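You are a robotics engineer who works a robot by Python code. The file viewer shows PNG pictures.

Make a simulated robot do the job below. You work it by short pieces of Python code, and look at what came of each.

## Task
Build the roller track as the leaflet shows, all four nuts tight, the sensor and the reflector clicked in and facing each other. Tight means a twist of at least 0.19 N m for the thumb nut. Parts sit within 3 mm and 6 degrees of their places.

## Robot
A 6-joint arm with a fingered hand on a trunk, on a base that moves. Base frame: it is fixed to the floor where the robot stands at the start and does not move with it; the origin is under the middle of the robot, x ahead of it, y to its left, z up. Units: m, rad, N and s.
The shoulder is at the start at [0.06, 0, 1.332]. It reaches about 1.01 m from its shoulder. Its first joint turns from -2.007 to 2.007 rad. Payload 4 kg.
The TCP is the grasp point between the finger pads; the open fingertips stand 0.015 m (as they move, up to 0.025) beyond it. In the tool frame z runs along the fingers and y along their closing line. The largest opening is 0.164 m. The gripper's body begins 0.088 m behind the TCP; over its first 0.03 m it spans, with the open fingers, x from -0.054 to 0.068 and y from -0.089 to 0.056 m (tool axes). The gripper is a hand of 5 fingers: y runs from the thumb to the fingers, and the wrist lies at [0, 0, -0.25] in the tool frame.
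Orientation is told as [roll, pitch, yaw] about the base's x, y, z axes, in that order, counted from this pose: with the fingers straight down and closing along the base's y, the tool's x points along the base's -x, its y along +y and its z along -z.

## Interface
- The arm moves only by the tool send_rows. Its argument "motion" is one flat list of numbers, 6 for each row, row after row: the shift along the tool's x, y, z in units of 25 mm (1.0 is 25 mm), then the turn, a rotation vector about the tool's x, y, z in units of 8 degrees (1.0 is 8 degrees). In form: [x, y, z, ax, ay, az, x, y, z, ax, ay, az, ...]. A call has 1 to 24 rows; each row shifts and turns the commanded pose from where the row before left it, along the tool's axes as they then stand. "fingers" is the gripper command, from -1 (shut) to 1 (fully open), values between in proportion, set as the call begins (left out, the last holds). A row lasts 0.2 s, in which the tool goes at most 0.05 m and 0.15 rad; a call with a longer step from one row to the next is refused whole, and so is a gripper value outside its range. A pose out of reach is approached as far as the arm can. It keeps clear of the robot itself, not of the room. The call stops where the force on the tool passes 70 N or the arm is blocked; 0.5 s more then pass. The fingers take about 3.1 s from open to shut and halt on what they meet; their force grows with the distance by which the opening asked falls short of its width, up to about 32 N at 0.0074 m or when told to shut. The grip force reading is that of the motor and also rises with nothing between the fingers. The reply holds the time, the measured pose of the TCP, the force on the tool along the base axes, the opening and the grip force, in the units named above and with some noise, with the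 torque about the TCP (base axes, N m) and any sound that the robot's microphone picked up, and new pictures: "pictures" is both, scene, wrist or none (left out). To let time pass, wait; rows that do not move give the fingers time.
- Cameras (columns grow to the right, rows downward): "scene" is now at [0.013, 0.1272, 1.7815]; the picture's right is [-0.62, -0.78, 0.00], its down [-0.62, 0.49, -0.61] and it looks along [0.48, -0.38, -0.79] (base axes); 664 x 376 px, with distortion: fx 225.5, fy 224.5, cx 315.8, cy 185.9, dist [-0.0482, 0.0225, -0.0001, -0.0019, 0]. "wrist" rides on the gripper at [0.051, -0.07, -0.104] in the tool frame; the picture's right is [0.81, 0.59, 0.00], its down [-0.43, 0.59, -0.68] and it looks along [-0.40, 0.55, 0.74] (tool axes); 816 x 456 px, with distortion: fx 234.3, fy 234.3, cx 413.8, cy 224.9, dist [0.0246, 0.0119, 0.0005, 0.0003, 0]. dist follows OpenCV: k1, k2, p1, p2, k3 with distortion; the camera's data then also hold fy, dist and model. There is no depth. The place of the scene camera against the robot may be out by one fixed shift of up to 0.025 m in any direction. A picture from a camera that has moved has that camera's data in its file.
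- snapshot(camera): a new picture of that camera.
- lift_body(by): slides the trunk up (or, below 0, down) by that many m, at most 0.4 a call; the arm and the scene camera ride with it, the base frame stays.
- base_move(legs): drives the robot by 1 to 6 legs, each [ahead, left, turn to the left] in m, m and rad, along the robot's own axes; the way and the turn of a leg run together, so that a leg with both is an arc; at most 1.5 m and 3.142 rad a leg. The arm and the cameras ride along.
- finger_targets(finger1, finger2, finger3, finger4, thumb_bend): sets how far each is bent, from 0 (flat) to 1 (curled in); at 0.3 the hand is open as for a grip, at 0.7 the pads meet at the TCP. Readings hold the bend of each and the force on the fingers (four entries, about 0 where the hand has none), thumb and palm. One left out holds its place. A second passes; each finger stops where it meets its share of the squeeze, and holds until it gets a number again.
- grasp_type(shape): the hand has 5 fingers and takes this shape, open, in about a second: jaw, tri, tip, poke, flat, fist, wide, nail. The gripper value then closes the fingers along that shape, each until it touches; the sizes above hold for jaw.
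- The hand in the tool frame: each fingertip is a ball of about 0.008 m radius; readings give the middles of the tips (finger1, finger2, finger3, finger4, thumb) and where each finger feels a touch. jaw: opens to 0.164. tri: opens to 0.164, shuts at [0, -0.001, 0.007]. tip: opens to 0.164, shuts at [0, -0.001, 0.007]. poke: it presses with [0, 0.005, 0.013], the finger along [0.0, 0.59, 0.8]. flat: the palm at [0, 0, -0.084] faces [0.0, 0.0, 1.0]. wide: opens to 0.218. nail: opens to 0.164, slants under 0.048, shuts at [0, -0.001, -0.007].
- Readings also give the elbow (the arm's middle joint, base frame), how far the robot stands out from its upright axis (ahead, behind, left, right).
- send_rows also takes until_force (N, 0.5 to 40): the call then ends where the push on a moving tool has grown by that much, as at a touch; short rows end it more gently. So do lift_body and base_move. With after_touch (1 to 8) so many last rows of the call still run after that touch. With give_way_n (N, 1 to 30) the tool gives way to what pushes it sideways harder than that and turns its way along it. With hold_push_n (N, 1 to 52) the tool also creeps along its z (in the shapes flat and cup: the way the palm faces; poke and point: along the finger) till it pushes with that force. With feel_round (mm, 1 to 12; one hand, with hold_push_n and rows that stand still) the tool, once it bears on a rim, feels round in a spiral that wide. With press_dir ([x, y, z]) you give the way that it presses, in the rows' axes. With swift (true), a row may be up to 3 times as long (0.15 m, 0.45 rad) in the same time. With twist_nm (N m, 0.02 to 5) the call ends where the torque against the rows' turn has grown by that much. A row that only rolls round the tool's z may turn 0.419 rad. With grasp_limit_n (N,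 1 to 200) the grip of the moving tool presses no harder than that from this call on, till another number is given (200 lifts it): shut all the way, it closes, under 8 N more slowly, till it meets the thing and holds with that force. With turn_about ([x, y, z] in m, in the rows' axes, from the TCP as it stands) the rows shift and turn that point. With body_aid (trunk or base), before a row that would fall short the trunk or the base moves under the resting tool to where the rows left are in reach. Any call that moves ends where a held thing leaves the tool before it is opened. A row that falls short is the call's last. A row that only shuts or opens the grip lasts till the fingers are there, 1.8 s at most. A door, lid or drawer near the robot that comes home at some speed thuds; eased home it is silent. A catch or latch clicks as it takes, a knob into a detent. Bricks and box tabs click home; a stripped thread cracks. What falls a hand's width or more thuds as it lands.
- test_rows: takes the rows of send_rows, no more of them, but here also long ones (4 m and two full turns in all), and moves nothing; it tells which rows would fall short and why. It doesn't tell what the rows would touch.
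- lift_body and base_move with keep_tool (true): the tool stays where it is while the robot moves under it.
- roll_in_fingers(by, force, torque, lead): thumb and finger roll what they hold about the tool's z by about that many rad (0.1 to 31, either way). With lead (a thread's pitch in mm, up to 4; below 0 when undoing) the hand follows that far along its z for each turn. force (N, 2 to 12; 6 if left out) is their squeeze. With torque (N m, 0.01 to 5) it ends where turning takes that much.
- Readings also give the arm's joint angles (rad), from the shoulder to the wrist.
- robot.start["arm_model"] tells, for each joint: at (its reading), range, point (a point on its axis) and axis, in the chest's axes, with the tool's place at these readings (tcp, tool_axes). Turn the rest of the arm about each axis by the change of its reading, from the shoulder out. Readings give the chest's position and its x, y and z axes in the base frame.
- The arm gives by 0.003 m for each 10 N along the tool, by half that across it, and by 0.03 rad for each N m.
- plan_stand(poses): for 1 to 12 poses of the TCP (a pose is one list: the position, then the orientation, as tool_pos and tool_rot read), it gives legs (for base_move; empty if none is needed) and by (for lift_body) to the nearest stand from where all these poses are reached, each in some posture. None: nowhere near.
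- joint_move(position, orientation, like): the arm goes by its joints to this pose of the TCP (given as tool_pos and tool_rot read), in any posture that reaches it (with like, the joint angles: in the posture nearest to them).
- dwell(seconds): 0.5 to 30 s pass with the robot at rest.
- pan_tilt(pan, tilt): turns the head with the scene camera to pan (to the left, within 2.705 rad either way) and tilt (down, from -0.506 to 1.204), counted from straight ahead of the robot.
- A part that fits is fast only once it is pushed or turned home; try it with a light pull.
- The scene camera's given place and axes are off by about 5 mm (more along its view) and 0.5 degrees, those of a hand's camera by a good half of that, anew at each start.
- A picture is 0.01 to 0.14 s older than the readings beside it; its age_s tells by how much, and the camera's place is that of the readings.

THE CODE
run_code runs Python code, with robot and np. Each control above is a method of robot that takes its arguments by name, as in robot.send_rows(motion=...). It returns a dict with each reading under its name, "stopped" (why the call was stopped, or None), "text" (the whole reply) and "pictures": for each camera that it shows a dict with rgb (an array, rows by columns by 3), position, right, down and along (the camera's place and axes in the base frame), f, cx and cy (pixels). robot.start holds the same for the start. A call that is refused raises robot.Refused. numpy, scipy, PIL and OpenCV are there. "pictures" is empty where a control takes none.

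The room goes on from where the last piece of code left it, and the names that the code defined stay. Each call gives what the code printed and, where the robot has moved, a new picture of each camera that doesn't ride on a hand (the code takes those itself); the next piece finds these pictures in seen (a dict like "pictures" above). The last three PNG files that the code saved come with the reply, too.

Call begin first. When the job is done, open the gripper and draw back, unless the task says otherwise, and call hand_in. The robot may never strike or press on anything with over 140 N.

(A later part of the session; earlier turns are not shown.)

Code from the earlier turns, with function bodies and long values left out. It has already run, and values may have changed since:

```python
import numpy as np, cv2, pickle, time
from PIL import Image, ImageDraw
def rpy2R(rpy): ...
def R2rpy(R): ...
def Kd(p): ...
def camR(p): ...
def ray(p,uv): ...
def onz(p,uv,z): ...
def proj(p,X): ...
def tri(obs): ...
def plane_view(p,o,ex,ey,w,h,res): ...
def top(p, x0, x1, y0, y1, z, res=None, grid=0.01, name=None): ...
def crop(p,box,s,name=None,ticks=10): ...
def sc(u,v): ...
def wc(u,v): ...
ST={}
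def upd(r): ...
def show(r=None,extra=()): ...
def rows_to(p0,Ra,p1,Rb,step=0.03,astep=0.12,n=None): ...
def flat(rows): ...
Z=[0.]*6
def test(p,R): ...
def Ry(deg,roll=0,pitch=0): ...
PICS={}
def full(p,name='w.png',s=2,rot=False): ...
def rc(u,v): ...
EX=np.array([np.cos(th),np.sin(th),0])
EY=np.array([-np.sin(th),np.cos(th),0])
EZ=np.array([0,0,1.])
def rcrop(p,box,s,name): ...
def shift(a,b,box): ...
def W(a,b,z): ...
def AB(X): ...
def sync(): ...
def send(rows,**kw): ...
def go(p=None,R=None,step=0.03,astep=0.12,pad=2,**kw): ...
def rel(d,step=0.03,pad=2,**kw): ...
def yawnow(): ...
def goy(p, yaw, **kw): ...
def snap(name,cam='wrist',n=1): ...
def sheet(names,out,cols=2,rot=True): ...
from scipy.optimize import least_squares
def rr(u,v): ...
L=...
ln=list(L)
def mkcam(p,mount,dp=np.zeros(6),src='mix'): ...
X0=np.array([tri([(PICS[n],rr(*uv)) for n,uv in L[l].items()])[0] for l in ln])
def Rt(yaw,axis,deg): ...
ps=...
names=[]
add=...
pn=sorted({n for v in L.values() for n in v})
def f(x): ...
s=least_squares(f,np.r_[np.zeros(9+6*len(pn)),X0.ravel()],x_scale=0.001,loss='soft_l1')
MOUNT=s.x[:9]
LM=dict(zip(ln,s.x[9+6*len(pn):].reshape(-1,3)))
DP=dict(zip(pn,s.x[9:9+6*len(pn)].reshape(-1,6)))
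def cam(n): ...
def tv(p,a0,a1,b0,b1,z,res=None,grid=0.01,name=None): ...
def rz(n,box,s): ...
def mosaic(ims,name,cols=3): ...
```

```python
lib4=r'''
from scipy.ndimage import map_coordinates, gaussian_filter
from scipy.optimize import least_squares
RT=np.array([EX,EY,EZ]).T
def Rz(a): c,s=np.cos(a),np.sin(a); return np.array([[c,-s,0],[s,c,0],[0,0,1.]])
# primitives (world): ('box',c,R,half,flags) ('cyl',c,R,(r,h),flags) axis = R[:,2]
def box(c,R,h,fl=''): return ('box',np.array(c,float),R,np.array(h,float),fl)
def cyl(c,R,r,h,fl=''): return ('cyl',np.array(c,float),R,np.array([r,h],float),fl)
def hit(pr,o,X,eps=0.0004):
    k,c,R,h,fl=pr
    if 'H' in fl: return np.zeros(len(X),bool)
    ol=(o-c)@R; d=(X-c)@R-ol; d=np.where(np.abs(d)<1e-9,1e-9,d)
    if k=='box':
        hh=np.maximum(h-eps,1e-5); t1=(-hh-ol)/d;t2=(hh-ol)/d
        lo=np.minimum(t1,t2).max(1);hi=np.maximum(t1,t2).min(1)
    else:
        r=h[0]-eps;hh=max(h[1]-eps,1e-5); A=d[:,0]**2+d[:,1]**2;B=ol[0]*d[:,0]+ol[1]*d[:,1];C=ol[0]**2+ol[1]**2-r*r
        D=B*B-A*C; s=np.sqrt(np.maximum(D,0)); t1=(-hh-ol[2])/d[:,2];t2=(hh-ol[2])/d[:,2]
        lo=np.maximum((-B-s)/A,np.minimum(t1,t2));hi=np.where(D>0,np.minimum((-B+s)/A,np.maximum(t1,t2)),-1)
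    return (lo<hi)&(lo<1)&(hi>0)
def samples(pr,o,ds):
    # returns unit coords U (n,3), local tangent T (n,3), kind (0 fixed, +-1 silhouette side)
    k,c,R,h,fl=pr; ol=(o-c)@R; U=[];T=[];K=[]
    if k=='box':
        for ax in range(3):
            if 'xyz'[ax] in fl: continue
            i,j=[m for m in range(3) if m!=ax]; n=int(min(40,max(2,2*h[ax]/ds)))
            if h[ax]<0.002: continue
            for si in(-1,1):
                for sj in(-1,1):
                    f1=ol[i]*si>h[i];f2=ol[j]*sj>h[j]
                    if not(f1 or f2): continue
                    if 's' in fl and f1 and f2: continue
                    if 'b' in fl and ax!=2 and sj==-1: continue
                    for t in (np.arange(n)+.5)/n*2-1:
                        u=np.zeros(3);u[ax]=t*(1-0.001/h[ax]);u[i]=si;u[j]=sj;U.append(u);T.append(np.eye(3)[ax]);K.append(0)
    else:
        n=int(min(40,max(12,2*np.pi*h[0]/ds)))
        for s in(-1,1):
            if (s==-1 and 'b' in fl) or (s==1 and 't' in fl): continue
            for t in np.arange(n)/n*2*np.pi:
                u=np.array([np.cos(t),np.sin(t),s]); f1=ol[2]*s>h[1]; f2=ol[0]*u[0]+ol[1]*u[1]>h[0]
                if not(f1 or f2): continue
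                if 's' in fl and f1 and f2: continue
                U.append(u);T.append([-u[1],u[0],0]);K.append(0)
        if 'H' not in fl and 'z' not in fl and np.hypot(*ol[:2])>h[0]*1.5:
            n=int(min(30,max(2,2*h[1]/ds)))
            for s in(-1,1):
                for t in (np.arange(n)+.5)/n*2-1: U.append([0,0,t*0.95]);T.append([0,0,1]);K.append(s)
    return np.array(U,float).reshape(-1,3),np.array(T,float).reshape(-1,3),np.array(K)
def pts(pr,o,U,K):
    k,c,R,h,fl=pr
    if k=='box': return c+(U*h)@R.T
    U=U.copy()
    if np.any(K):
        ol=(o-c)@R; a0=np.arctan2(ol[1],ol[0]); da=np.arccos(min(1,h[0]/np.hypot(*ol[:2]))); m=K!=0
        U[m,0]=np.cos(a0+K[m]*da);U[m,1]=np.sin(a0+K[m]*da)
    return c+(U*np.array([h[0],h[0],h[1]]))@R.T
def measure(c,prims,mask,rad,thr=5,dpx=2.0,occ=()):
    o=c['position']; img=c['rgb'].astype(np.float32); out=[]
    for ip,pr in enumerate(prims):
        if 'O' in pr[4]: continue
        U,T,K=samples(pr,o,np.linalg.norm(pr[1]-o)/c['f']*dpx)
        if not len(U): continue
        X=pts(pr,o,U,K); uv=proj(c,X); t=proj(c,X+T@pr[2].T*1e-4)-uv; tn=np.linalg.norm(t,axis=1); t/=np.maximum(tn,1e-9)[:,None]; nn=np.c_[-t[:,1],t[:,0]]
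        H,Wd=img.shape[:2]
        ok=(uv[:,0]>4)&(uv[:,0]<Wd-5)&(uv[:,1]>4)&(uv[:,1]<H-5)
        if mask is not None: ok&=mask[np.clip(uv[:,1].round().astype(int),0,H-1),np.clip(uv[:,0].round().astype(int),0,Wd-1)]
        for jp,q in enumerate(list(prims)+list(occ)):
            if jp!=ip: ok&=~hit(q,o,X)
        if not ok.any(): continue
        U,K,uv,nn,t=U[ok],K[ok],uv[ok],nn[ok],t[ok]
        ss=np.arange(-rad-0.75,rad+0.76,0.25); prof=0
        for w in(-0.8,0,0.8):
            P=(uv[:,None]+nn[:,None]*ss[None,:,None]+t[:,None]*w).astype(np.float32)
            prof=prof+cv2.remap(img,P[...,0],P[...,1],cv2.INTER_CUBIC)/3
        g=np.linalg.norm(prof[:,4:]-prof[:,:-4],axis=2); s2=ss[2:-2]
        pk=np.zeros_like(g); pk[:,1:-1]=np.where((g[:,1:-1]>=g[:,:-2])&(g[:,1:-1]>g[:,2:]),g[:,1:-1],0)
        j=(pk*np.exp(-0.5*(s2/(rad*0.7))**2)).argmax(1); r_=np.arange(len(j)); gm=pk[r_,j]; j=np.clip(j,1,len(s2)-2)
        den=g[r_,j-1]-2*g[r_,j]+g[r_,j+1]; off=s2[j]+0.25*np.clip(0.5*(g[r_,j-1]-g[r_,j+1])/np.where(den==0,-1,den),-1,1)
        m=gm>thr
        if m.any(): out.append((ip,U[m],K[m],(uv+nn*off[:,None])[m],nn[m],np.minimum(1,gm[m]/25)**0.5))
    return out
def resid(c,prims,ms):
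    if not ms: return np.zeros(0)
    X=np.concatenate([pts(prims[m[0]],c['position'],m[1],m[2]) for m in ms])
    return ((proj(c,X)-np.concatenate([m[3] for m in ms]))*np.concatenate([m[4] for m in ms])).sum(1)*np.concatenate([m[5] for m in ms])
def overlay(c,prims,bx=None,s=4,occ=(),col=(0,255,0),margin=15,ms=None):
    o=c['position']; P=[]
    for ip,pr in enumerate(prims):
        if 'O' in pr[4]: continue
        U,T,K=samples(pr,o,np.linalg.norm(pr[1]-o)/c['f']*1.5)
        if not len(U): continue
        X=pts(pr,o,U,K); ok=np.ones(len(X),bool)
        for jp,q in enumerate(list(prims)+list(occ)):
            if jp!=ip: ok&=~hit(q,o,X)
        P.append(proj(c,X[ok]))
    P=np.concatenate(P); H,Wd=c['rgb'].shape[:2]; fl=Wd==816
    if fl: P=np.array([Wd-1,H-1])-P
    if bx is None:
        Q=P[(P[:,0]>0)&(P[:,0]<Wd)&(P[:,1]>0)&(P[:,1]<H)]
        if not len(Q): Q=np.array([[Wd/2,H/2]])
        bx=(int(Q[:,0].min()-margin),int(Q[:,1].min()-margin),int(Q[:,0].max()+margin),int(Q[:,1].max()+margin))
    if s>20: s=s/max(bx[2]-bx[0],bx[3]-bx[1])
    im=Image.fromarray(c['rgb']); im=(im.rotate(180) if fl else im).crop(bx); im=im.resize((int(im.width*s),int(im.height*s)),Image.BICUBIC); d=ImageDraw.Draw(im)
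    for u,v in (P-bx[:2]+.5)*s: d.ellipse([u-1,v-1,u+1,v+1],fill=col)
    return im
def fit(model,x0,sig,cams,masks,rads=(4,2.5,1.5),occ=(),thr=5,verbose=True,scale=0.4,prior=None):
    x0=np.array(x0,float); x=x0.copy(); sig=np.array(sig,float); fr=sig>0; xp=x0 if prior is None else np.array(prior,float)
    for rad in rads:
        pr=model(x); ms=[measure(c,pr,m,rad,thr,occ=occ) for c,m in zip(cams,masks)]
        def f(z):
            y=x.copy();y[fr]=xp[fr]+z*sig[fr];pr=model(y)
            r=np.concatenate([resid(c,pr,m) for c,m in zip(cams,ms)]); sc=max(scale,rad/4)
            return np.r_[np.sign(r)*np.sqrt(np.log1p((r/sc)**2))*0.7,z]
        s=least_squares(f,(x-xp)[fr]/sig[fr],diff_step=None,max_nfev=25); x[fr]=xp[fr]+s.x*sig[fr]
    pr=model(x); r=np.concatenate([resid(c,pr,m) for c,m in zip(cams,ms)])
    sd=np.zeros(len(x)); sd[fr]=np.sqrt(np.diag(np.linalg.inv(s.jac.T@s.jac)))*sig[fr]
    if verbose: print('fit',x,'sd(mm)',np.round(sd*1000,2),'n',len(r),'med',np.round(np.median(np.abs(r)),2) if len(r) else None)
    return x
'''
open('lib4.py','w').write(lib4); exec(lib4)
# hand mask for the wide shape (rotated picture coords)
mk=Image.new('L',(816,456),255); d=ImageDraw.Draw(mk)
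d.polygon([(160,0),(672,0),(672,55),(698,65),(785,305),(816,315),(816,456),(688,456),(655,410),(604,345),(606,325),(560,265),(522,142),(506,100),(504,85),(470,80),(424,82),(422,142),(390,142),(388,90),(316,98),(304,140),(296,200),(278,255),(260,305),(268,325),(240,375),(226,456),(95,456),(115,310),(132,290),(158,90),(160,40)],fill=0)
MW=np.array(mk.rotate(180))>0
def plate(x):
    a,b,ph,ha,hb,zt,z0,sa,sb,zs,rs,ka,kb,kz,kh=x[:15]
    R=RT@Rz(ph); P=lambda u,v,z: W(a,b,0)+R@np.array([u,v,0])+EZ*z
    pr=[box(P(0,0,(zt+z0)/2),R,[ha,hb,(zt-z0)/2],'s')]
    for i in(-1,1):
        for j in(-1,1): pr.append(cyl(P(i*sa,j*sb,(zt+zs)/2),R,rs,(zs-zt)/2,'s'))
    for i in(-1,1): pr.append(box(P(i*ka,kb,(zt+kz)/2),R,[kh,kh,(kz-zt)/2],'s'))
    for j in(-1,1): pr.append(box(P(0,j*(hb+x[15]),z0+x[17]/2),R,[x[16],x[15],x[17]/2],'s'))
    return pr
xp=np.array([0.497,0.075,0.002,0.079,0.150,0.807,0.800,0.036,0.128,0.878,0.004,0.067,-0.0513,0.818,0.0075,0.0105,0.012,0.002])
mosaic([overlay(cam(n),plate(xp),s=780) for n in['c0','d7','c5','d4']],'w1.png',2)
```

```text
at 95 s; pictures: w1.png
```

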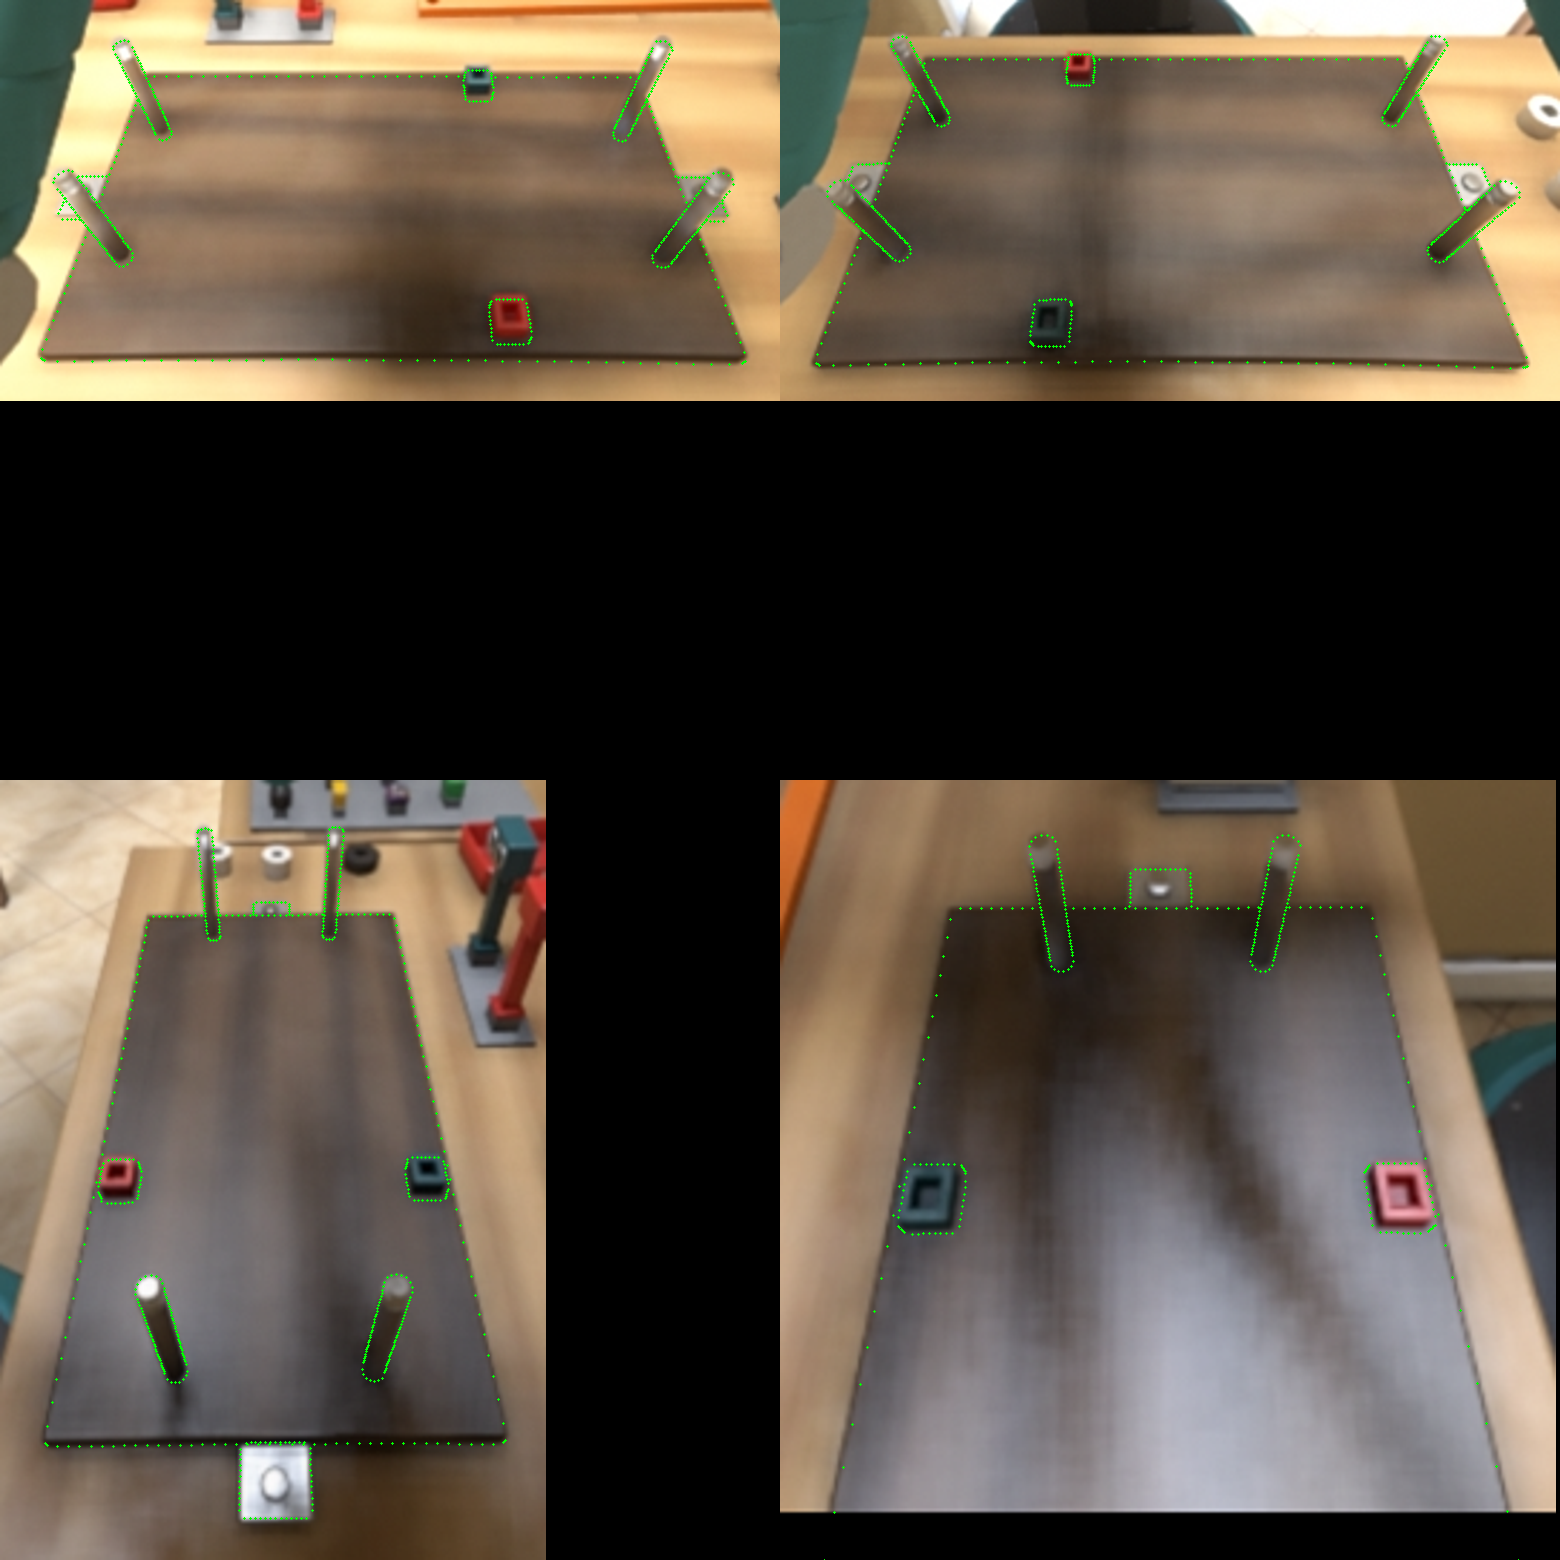

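```python
def loose(x):
    # spacers(2), nuts(2), strip1, dims
    z0=x[0]; pr=[]
    for i in range(2): pr.append(cyl(W(x[1+2*i],x[2+2*i],z0+x[10]/2),RT,x[9],x[10]/2,'s'))
    for i in range(2): pr.append(cyl(W(x[5+2*i],x[6+2*i],z0+x[12]/2),RT,x[11],x[12]/2,'s'))
    pr.append(box(W(x[13],x[14],z0+x[18]/2),RT@Rz(x[15]),[x[16],x[17],x[18]/2],'s'))
    return pr
xl=np.array([0.459,0.288,0.502,0.2846,0.5786,-0.177,0.5608,0.288,0.009,0.016,0.012,0.011,0.646,-0.077,0.033,0.008,0.138,0.006])
def scene(x): return plate(x[:18])+loose(np.r_[x[6],x[18:]])
def BA(names,masks,scene,x,sig,mount,msig,rads=(3,2,1.5),src='mix'):
    x=x.copy(); xp0=x.copy(); n=len(names); dp=np.array([DP.get(k,np.zeros(6)) for k in names]); m=mount.copy()
    ps=np.array([.0007]*3+[.0015]*3); nx=len(x)
    for rad in rads:
        pr=scene(x); C=[mkcam(PICS[k],m,dp[i],src) for i,k in enumerate(names)]
        ms=[measure(c,pr,mk_,rad) for c,mk_ in zip(C,masks)]
        for it in range(4):
            pr=scene(x); C=[mkcam(PICS[k],m,dp[i],src) for i,k in enumerate(names)]
            prs=[scene(x+np.eye(nx)[j]*1e-5) for j in range(nx)]
            N=nx+9+6*n; Hh=np.zeros((N,N)); g=np.zeros(N); allr=[]
            for i,k in enumerate(names):
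                r=resid(C[i],pr,ms[i]); allr.append(r)
                if not len(r): continue
                J=[(resid(C[i],q,ms[i])-r)/1e-5 for q in prs]+[(resid(mkcam(PICS[k],m+np.eye(9)[j]*1e-5,dp[i],src),pr,ms[i])-r)/1e-5 for j in range(9)]+[(resid(mkcam(PICS[k],m,dp[i]+np.eye(6)[j]*1e-5,src),pr,ms[i])-r)/1e-5 for j in range(6)]
                J=np.array(J).T; w=1/(1+(r/max(0.35,rad/5))**2)/0.6**2
                idx=np.r_[np.arange(nx+9),nx+9+6*i+np.arange(6)]
                Hh[np.ix_(idx,idx)]+=J.T@(J*w[:,None]); g[idx]+=J.T@(w*r)
            S=np.r_[sig,msig,np.tile(ps,n)]; Hh+=np.diag(1/S**2); g+=np.r_[x-xp0,m,dp.ravel()]/S**2
            dl=-np.linalg.solve(Hh,g); x+=dl[:nx]; m+=dl[nx:nx+9]; dp+=dl[nx+9:].reshape(-1,6)
        r=np.concatenate(allr); print(rad,len(r),np.median(np.abs(r)),m)
    sd=np.sqrt(np.diag(np.linalg.inv(Hh))); print('msd',sd[nx:nx+9]); print('dp rms',dp.std(0))
    return x,m,dict(zip(names,dp)),sd[:nx]
names=pn+['r0','a2'][:1]
t=time.time()
sig=np.full(36,0.004); sig[2]=0.02; sig[32]=0.03
xs,M2,DP2,sd=BA(names,[MW]*len(names),scene,np.r_[xp,xl],sig,MOUNT,np.array([.004]*3+[.01]*3+[.003,.003,.003]))
print(time.time()-t); print(xs[:18]);print(xs[18:]);print(sd)
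```

```text
3 10458 0.1857625582624453 [-0.0011  0.0038  0.0034 -0.0042  0.003  -0.0043  0.0002 -0.0018 -0.0016]
2 10362 0.1607227378626565 [-0.0012  0.0037  0.0035 -0.0045  0.0032 -0.0045 -0.0001 -0.0018 -0.0017]
1.5 10372 0.15524011621116274 [-0.0013  0.0038  0.0036 -0.0047  0.0034 -0.0046 -0.0003 -0.0017 -0.0014]
msd [0.0002 0.0002 0.0007 0.0006 0.0005 0.0009 0.0008 0.0004 0.0007]
dp rms [0.0004 0.0005 0.0005 0.0008 0.0005 0.0009]
11.324767351150513
[ 0.4973  0.0745  0.0037  0.0798  0.1498  0.8093  0.8009  0.036   0.1281  0.8797  0.0038  0.067  -0.0511  0.8221  0.0067  0.0106  0.0113  0.0018]
[ 0.4597  0.2882  0.5018  0.2839  0.5788 -0.1769  0.5611  0.2878  0.01    0.0156  0.0127  0.0126  0.6457 -0.0784  0.0322  0.0079  0.1345  0.0091]
[0.0002 0.0002 0.0009 0.0001 0.0002 0.0007 0.0007 0.     0.0001 0.0007 0.     0.0001 0.0001 0.0007 0.     0.     0.0001 0.0002 0.0003 0.0003 0.0003 0.0003
 0.0003 0.0003 0.0003 0.0003 0.0001 0.0002 0.     0.0002 0.0003 0.0003 0.001  0.0001 0.0002 0.0002]
at 95 s; pictures: none, as the robot has not moved
```

```python
MOUNT=M2; DP.update(DP2); XP=xs[:18].copy(); Z0=XP[6]; ZT=XP[5]
PC=W(XP[0],XP[1],0); RP=RT@Rz(XP[2])
def PL(u,v,z): return PC+RP@np.array([u,v,0])+EZ*z
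def bar(x): return [box(W(x[0],x[1],Z0+x[5]/2),RT@Rz(x[2]),[x[3],x[4],x[5]/2],'s')]
for n,o in [('rail1 near',[('d1',(431,223)),('d2',(392,251)),('d3',(332,261)),('b2',(547,356))]),('rail2 near',[('d1',(500,233)),('d2',(450,223)),('d3',(358,209))]),
            ('rail2 far',[('d1',(467,145)),('d2',(349,157)),('b2',(542,210))]),('strip2 near',[('d1',(463,250)),('d2',(431,257)),('d3',(364,246)),('b2',(592,395))]),('strip2 far',[('d1',(445,160)),('d2',(333,181)),('b2',(511,225))]),
            ('sp4',[('d1',(445,146)),('d2',(324,166)),('b2',(509,206)),('d0',(506,141))]),('sp3',[('c2',(423,186)),('c1',(393,145)),('c0',(341,142))]),
            ('nut3',[('c2',(432,254)),('c1',(393,191)),('c3',(513,235)),('c4',(561,249)),('b1',(298,279))]),('nut4',[('c2',(412,203)),('c1',(383,158)),('b1',(303,222)),('c3',(540,194))])]:
    X,e=tri([(cam(k),rr(*uv)) for k,uv in o]); print(n,AB(X),e)
```

```text
rail1 near [ 0.606  -0.28    0.8392] [array([-0. , -0.3]), array([ 0.9, -0. ]), array([-0.5, -0.1]), array([-0.8,  0.2])]
rail2 near [ 0.5877 -0.3752  0.8383] [array([-0.4, -0.2]), array([ 1.1, -0.2]), array([-0.5,  0.6])]
rail2 far [ 0.8482 -0.377   0.8333] [array([-0. , -0.1]), array([ 0.6, -0.6]), array([-1.1,  0.4])]
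strip2 near [ 0.5768 -0.326   0.8121] [array([ 0.3, -0.8]), array([ 1.1, -0.2]), array([-0. ,  0.4]), array([-1.6, -0. ])]
strip2 far [ 0.8465 -0.3325  0.798 ] [array([ 0.7, -0.3]), array([-0.5, -0.5]), array([-0.7,  1. ])]
sp4 [ 0.886  -0.3367  0.8112] [array([ 0.2, -0.2]), array([ 0.3, -1.2]), array([-0.8,  0.8]), array([-0.4,  0.3])]
sp3 [0.8777 0.2232 0.817 ] [array([ 0.6, -1.1]), array([-0., -1.]), array([-0.4,  1.9])]
nut3 [0.7152 0.2173 0.8124] [array([ 0.3, -0.2]), array([-0.6, -0.3]), array([0. , 0.2]), array([-0.,  0.]), array([0.3, 0.3])]
nut4 [0.8346 0.2448 0.8115] [array([ 0.1, -0.4]), array([0.3, 0.1]), array([-0. , -0.1]), array([-0.8,  0.3])]
at 95 s; pictures: none, as the robot has not moved
```

```python
def fitw(model,x0,sig,names,**kw): return fit(model,x0,sig,[cam(n) for n in names],[MW]*len(names),**kw)
LEAF=box(W(0.686+0.075,-0.036,0.806+0.13),np.array([-EX*np.cos(np.radians(30))+EZ*0.5,-EY,EX*0.5+EZ*np.cos(np.radians(30))]).T,[0.002,0.21,0.15],'O')
nm=['d0','d1','d2','d3','b2','d4']
r1=fitw(bar,[0.734,-0.281,0,0.138,0.008,0.036],[.005,.005,.03,.003,.002,.004],nm,occ=[LEAF])
r2=fitw(bar,[0.716,-0.376,0,0.138,0.008,0.036],[.005,.005,.03,.003,.002,.004],nm,occ=[LEAF]+bar(r1))
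s2=fitw(bar,[0.705,-0.328,0,0.135,0.008,0.009],[.005,.005,.03,.003,.002,.002],nm,occ=[LEAF]+bar(r1))
def puck(x): return [cyl(W(x[0],x[1],Z0+x[3]/2),RT,x[2],x[3]/2,'s')]
sp4=fitw(puck,[0.88,-0.334,0.01,0.016],[.005,.005,0,0],['d1','d2','b2','d0'],rads=(2.5,1.5))
sp3=fitw(puck,[0.8777,0.2232,0.01,0.016],[.005,.005,0,0],['c2','c1'],rads=(2.5,1.5))
n3=fitw(puck,[0.7152,0.2173,0.0127,0.0126],[.005,.005,0,0],['c2','c1','c3','c4','b1'],rads=(2.5,1.5))
n4=fitw(puck,[0.8346,0.2448,0.0127,0.0126],[.005,.005,0,0],['c2','c1','b1'],rads=(2.5,1.5))
RA=RT@np.array([[0,0,1],[0,1,0],[-1,0,0.]])
def roller(x,R=None):
    R=RT@Rz(x[3])@np.array([[0,0,1],[0,1,0],[-1,0,0.]]); c=W(*x[:3])
    return [cyl(c,R,x[4],x[5],'s'),cyl(c,R,x[6],x[7],'s')]
RO=[]
for i in range(7):
    RO.append(fitw(roller,[0.469,-0.143-0.0368*i,0.813,0,0.010,0.026,0.0025,0.044],[.005,.005,.003,.03,.001,.002,.001,.003],['d0','d1','d2','d3','d9','d4','d8']))
allp=bar(r1)+bar(r2)+bar(s2)+puck(sp4)+sum([roller(x) for x in RO],[])
mosaic([overlay(cam(n),allp,s=780,occ=[LEAF]) for n in['d1','d2','d3','b2']],'w1.png',2)
```

```text
fit [ 0.7358 -0.2813  0.0084  0.1381  0.0081  0.0355] sd(mm) [1.29 0.12 1.04 1.28 0.11 0.33] n 394 med 0.21
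fit [ 0.717  -0.3764  0.0117  0.1379  0.0084  0.0354] sd(mm) [0.39 0.19 1.39 0.37 0.17 0.35] n 351 med 0.21
fit [ 0.7024 -0.3274  0.0119  0.1342  0.0067  0.0092] sd(mm) [0.44 0.14 1.16 0.43 0.14 0.35] n 395 med 0.32
fit [ 0.8811 -0.3343  0.01    0.016 ] sd(mm) [0.49 0.3  0.   0.  ] n 74 med 0.19
fit [0.8811 0.222  0.01   0.016 ] sd(mm) [0.69 0.37 0.   0.  ] n 39 med 0.24
fit [0.7147 0.2173 0.0127 0.0126] sd(mm) [0.2  0.15 0.   0.  ] n 126 med 0.24
fit [0.8342 0.2444 0.0127 0.0126] sd(mm) [0.41 0.24 0.   0.  ] n 72 med 0.23
fit [ 0.4678 -0.1422  0.8166  0.0059  0.01    0.0239  0.001   0.042 ] sd(mm) [0.06 0.04 0.13 1.54 0.05 0.08 0.06 0.1 ] n 599 med 0.25
fit [ 0.4678 -0.1782  0.8161  0.0037  0.0098  0.0242  0.0011  0.0423] sd(mm) [0.07 0.04 0.13 1.72 0.05 0.09 0.06 0.11] n 616 med 0.29
fit [ 0.4679 -0.2143  0.8158  0.0038  0.0097  0.0243  0.0011  0.0425] sd(mm) [0.07 0.05 0.14 1.78 0.05 0.09 0.07 0.1 ] n 624 med 0.25
fit [ 0.468  -0.2502  0.8171  0.0029  0.0095  0.024   0.0012  0.0423] sd(mm) [0.07 0.06 0.15 1.9  0.06 0.1  0.07 0.11] n 567 med 0.28
fit [ 0.4682 -0.2874  0.8165  0.004   0.0099  0.024   0.0012  0.0422] sd(mm) [0.08 0.08 0.16 2.09 0.06 0.1  0.07 0.13] n 514 med 0.23
fit [ 0.4683 -0.3226  0.8155  0.0037  0.0098  0.0243  0.0012  0.0427] sd(mm) [0.09 0.12 0.22 2.72 0.07 0.12 0.1  0.15] n 427 med 0.3
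fit [ 0.4681 -0.3598  0.8166  0.0004  0.0087  0.0245  0.0002  0.0428] sd(mm) [0.1  0.16 0.27 2.99 0.08 0.14 0.1  0.15] n 377 med 0.33
at 95 s; pictures: w1.png
```

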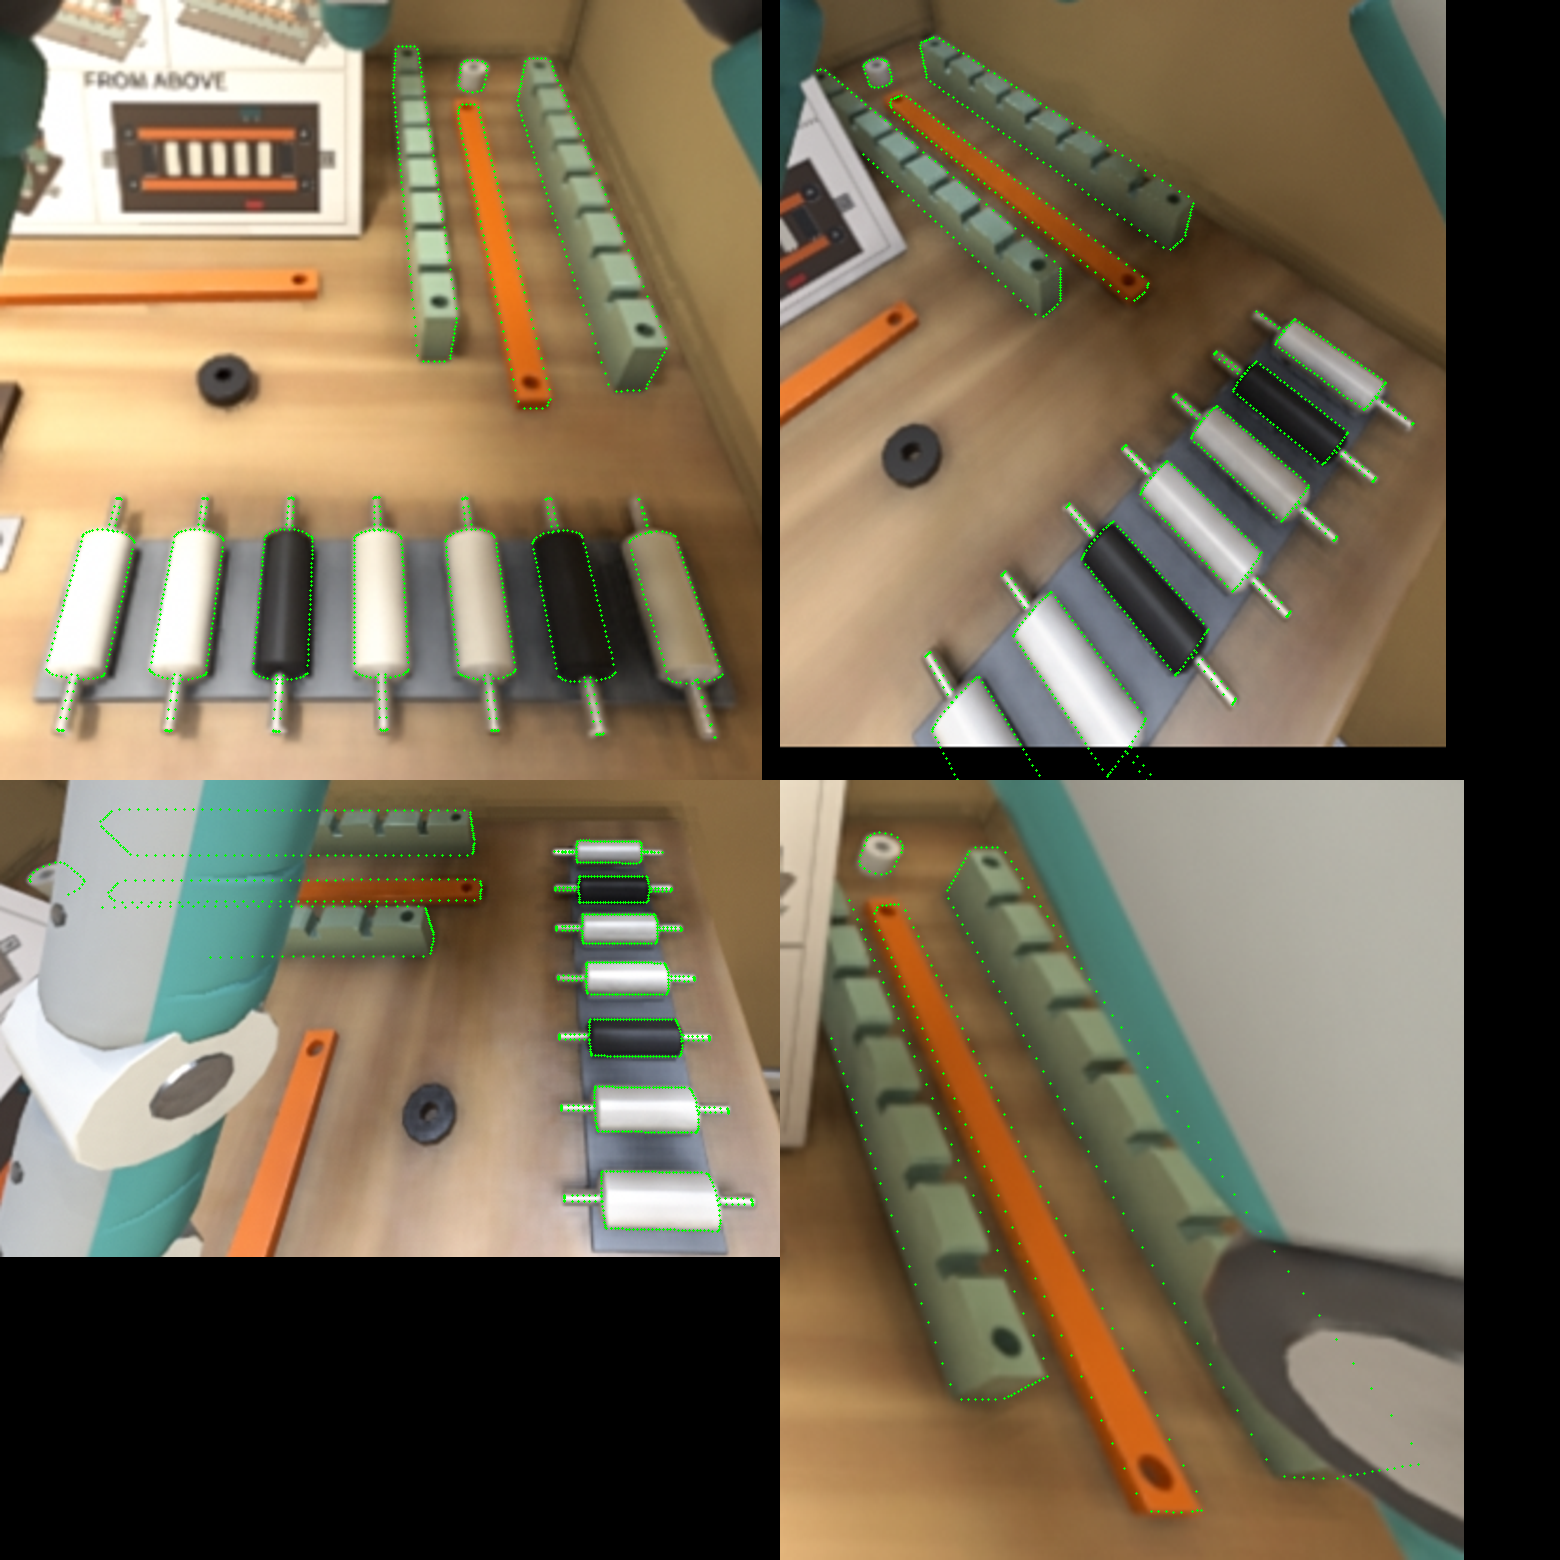

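```python
def ft(r=None):
    r=r or ST['r']; print(r['shape'],'w',r['width'],'bend',r['bend'],np.round(np.array(r['fingertips'])*1000,1).tolist())
def grip(v,n=3,**kw): return send([Z]*n,fingers=float(v),**kw)
for sh in['tip','nail','tri','jaw']:
    upd(robot.grasp_type(shape=sh)); send([Z]*3); ft()
    for v in(0,-0.5,-0.7,-0.85):
        grip(v,n=8 if v==0 else 5); ft()
        if v==-0.7: snap('h_'+sh); snap('hs_'+sh,'scene')
sheet(['h_tip','h_nail','h_tri','h_jaw'],'w1.png')
c=proj(PICS['hs_tip'],ST['p']+[0,0,0.08]).astype(int)
mosaic([crop(PICS['hs_'+s],(c[0]-45,c[1]-55,c[0]+45,c[1]+35),8,ticks=0) for s in['tip','nail','tri','jaw']],'w2.png',2)
```

```text
tip w 0.1638 bend [0.0, 0.3, 0.3, 0.0, 0.3] [[113.2, -37.3, -10.8], [52.8, 73.1, 6.0], [-53.2, 73.0, 6.7], [-113.0, -36.3, -11.2], [0.0, -90.4, 7.1]]
tip w 0.0825 bend [0.0, 0.5, 0.5, 0.0, 0.5] [[110.6, -36.1, -8.5], [29.8, 39.7, 6.1], [-28.8, 39.7, 5.7], [-113.0, -36.3, -11.2], [0.1, -48.7, 6.7]]
tip w 0.0404 bend [0.0, 0.6, 0.6, 0.0, 0.6] [[112.0, -36.7, -9.0], [17.0, 23.4, 7.3], [-16.4, 22.8, 7.8], [-113.0, -36.8, -10.8], [-0.8, -28.0, 6.1]]
tip w 0.0241 bend [0.0, 0.64, 0.64, 0.0, 0.64] [[112.7, -36.1, -10.9], [12.2, 15.8, 5.7], [-12.2, 15.8, 7.1], [-109.7, -36.3, -8.0], [-0.3, -19.5, 7.3]]
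tip w 0.0115 bend [0.0, 0.67, 0.67, 0.0, 0.67] [[112.0, -36.0, -9.6], [8.2, 11.3, 7.4], [-8.8, 11.4, 5.8], [-111.2, -35.7, -8.4], [0.3, -13.2, 6.5]]
nail w 0.1635 bend [0.0, 0.3, 0.3, 0.1, 0.3] [[112.0, -36.0, -9.6], [52.7, 72.8, 7.1], [-53.4, 73.1, 7.3], [-107.2, -34.0, -5.7], [-0.2, -89.6, 5.9]]
nail w 0.0818 bend [0.0, 0.5, 0.5, 0.0, 0.5] [[112.3, -37.1, -11.0], [29.1, 40.1, 6.8], [-28.6, 40.4, 6.5], [-111.4, -36.0, -9.0], [1.0, -49.3, 7.2]]
nail w 0.0405 bend [0.0, 0.65, 0.65, 0.0, 0.54] [[112.3, -37.1, -11.0], [17.3, 22.3, -7.7], [-16.8, 23.2, -7.4], [-111.4, -36.0, -9.0], [0.2, -28.6, -6.5]]
nail w 0.0241 bend [0.0, 0.7, 0.7, 0.1, 0.58] [[109.3, -36.6, -8.3], [12.4, 15.9, -7.7], [-12.2, 16.3, -6.8], [-107.7, -34.6, -4.8], [0.0, -20.6, -7.5]]
nail w 0.0127 bend [0.0, 0.73, 0.73, 0.08, 0.61] [[112.5, -37.5, -10.6], [8.5, 11.3, -8.3], [-7.7, 11.3, -7.8], [-108.9, -35.5, -6.8], [-1.3, -14.4, -6.8]]
tri w 0.1626 bend [0.0, 0.3, 0.3, 0.08, 0.31] [[112.5, -37.5, -10.6], [52.9, 72.0, 6.7], [-53.1, 72.8, 6.9], [-108.6, -35.1, -7.3], [-0.1, -90.4, 5.7]]
tri w 0.0814 bend [0.0, 0.5, 0.5, 0.0, 0.5] [[111.5, -36.5, -8.8], [28.6, 40.4, 7.0], [-27.1, 39.2, 7.3], [-112.5, -35.1, -10.5], [0.1, -48.8, 7.2]]
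tri w 0.0401 bend [0.0, 0.6, 0.6, 0.0, 0.6] [[109.9, -35.2, -7.9], [17.0, 23.0, 6.5], [-16.6, 23.1, 6.8], [-111.9, -35.9, -9.4], [0.6, -28.8, 6.3]]
tri w 0.0248 bend [0.01, 0.64, 0.64, 0.0, 0.64] [[110.7, -36.5, -7.9], [12.3, 16.6, 6.3], [-12.0, 17.1, 7.2], [-111.9, -35.9, -9.4], [0.5, -20.1, 6.4]]
tri w 0.0117 bend [0.0, 0.67, 0.67, 0.0, 0.67] [[112.4, -37.2, -10.9], [8.1, 10.6, 7.1], [-8.8, 11.5, 7.3], [-111.6, -37.6, -9.4], [-0.1, -13.7, 7.7]]
jaw w 0.1635 bend [0.3, 0.3, 0.3, 0.3, 0.3] [[85.0, -27.8, 6.4], [52.4, 73.2, 6.9], [-51.3, 72.1, 6.2], [-85.6, -28.3, 5.9], [0.0, -90.5, 6.3]]
jaw w 0.0811 bend [0.5, 0.5, 0.5, 0.5, 0.5] [[46.7, -15.4, 6.2], [27.9, 38.6, 7.2], [-28.7, 40.1, 6.9], [-45.9, -16.0, 7.2], [-0.2, -49.3, 7.3]]
jaw w 0.041 bend [0.6, 0.6, 0.6, 0.6, 0.6] [[27.2, -8.5, 5.4], [15.9, 22.9, 7.6], [-17.2, 23.3, 6.9], [-27.2, -8.6, 6.9], [0.2, -27.9, 6.0]]
jaw w 0.0257 bend [0.64, 0.64, 0.64, 0.64, 0.63] [[19.5, -6.7, 7.1], [11.9, 17.2, 6.0], [-12.1, 16.7, 7.7], [-18.9, -6.0, 6.7], [0.1, -20.0, 6.3]]
jaw w 0.0116 bend [0.67, 0.67, 0.67, 0.67, 0.67] [[12.6, -4.2, 6.5], [7.7, 11.7, 6.7], [-7.4, 11.1, 6.4], [-12.7, -4.0, 6.6], [0.2, -14.2, 6.5]]
at 139 s; pictures: scene, w1.png, w2.png
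```

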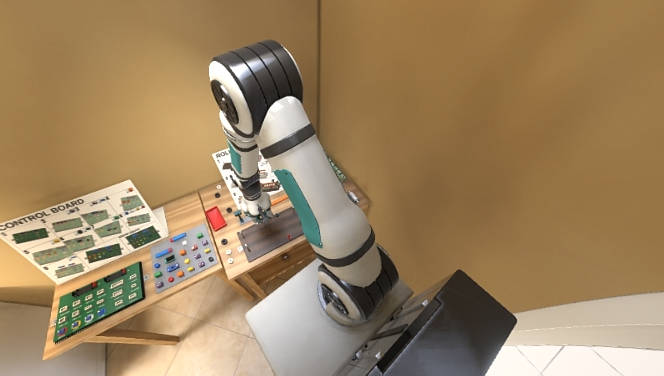

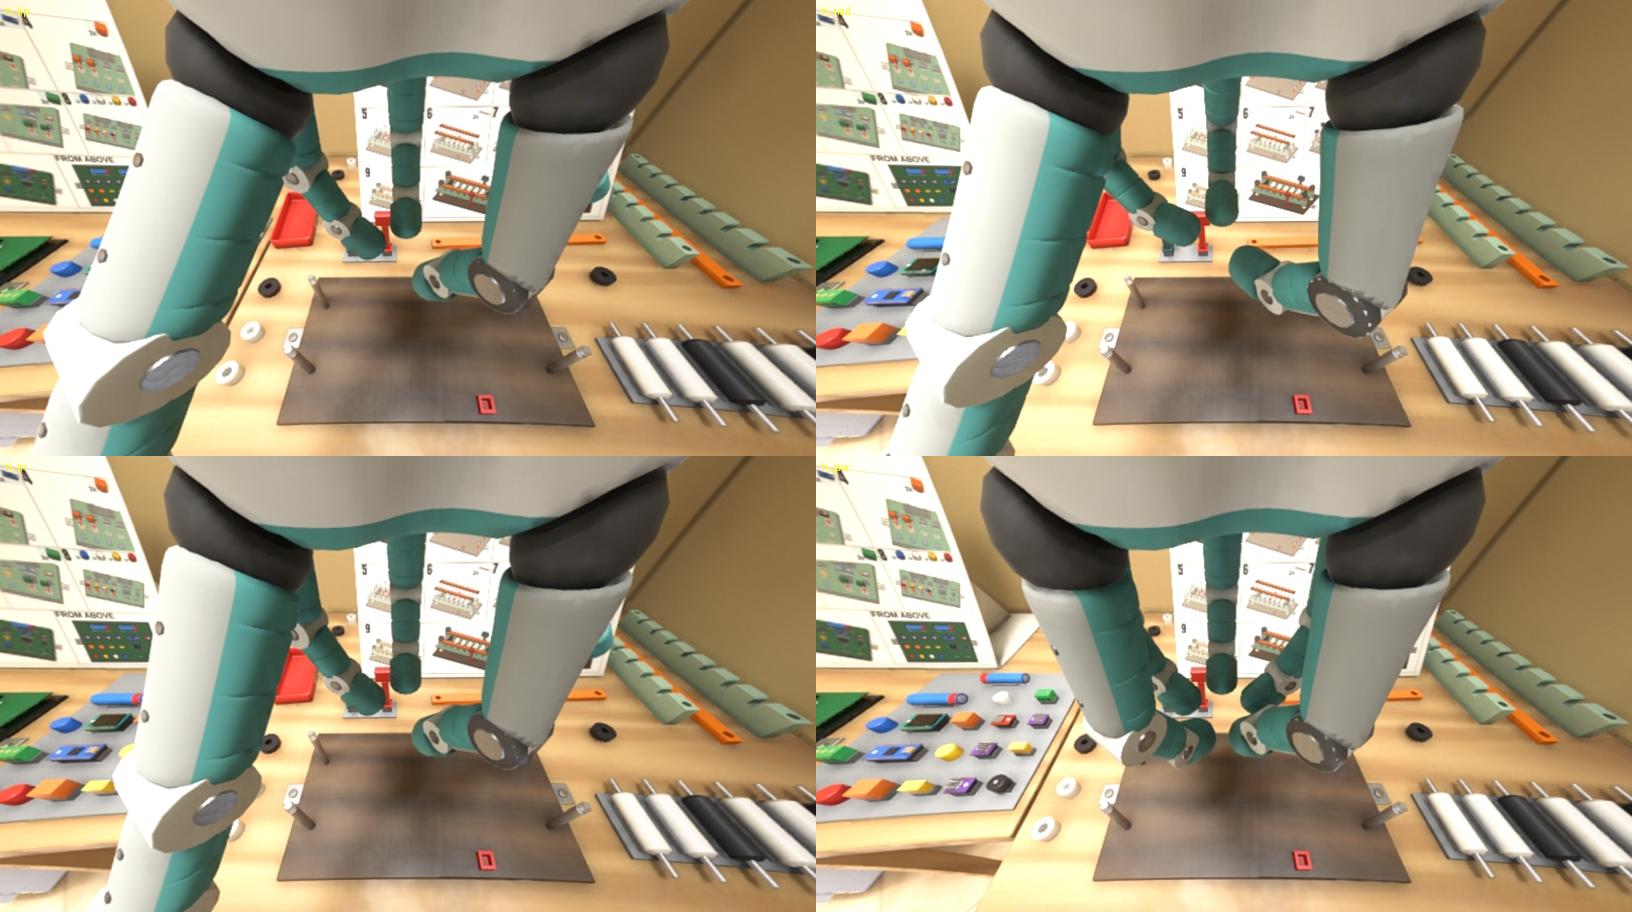

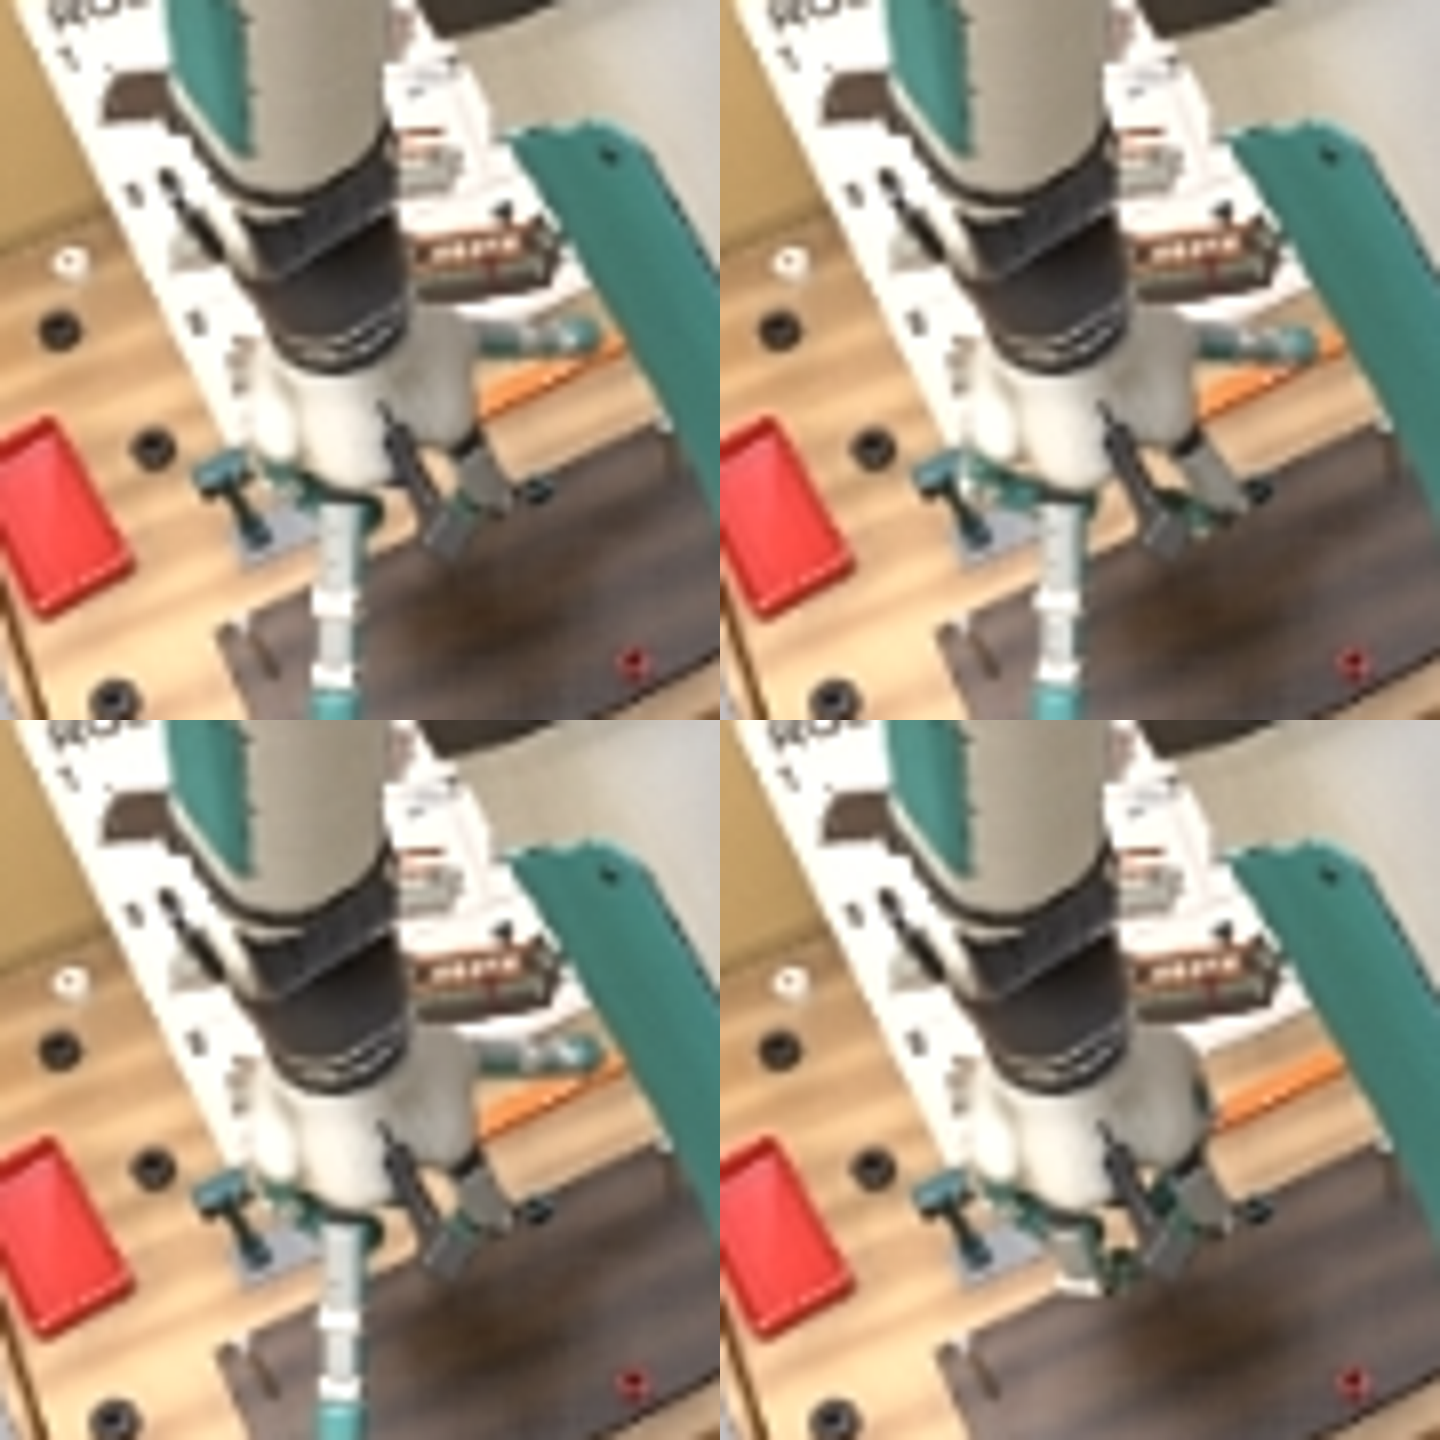

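```python
upd(robot.grasp_type(shape='wide'))
r=go(W(0.36,-0.03,0.98),Ry(-62)); show(r)
snap('u0',n=2)
upd(robot.pan_tilt(pan=-0.15,tilt=1.2))
snap('us','scene')
full(PICS['u0'],'w1.png',rot=True)
tv(cam('u0'),-0.1,0.9,-0.6,0.6,0.0,grid=0.05,name='w2.png')
```

```text
t=141.6 pos=[ 0.353  -0.0816  0.9796] rpy=[  0.2   0.2 -62.1] F=[1.0, 0.1, 0.6] T=[0.02, 0.05, -0.02] w=0.2173 g=0.1 | mean force: [-0.39, -0.2, -0.47] | joints allow a turn about the tool's z of: [3.84, -2.269]
at 143 s; pictures: scene, w1.png, w2.png
```

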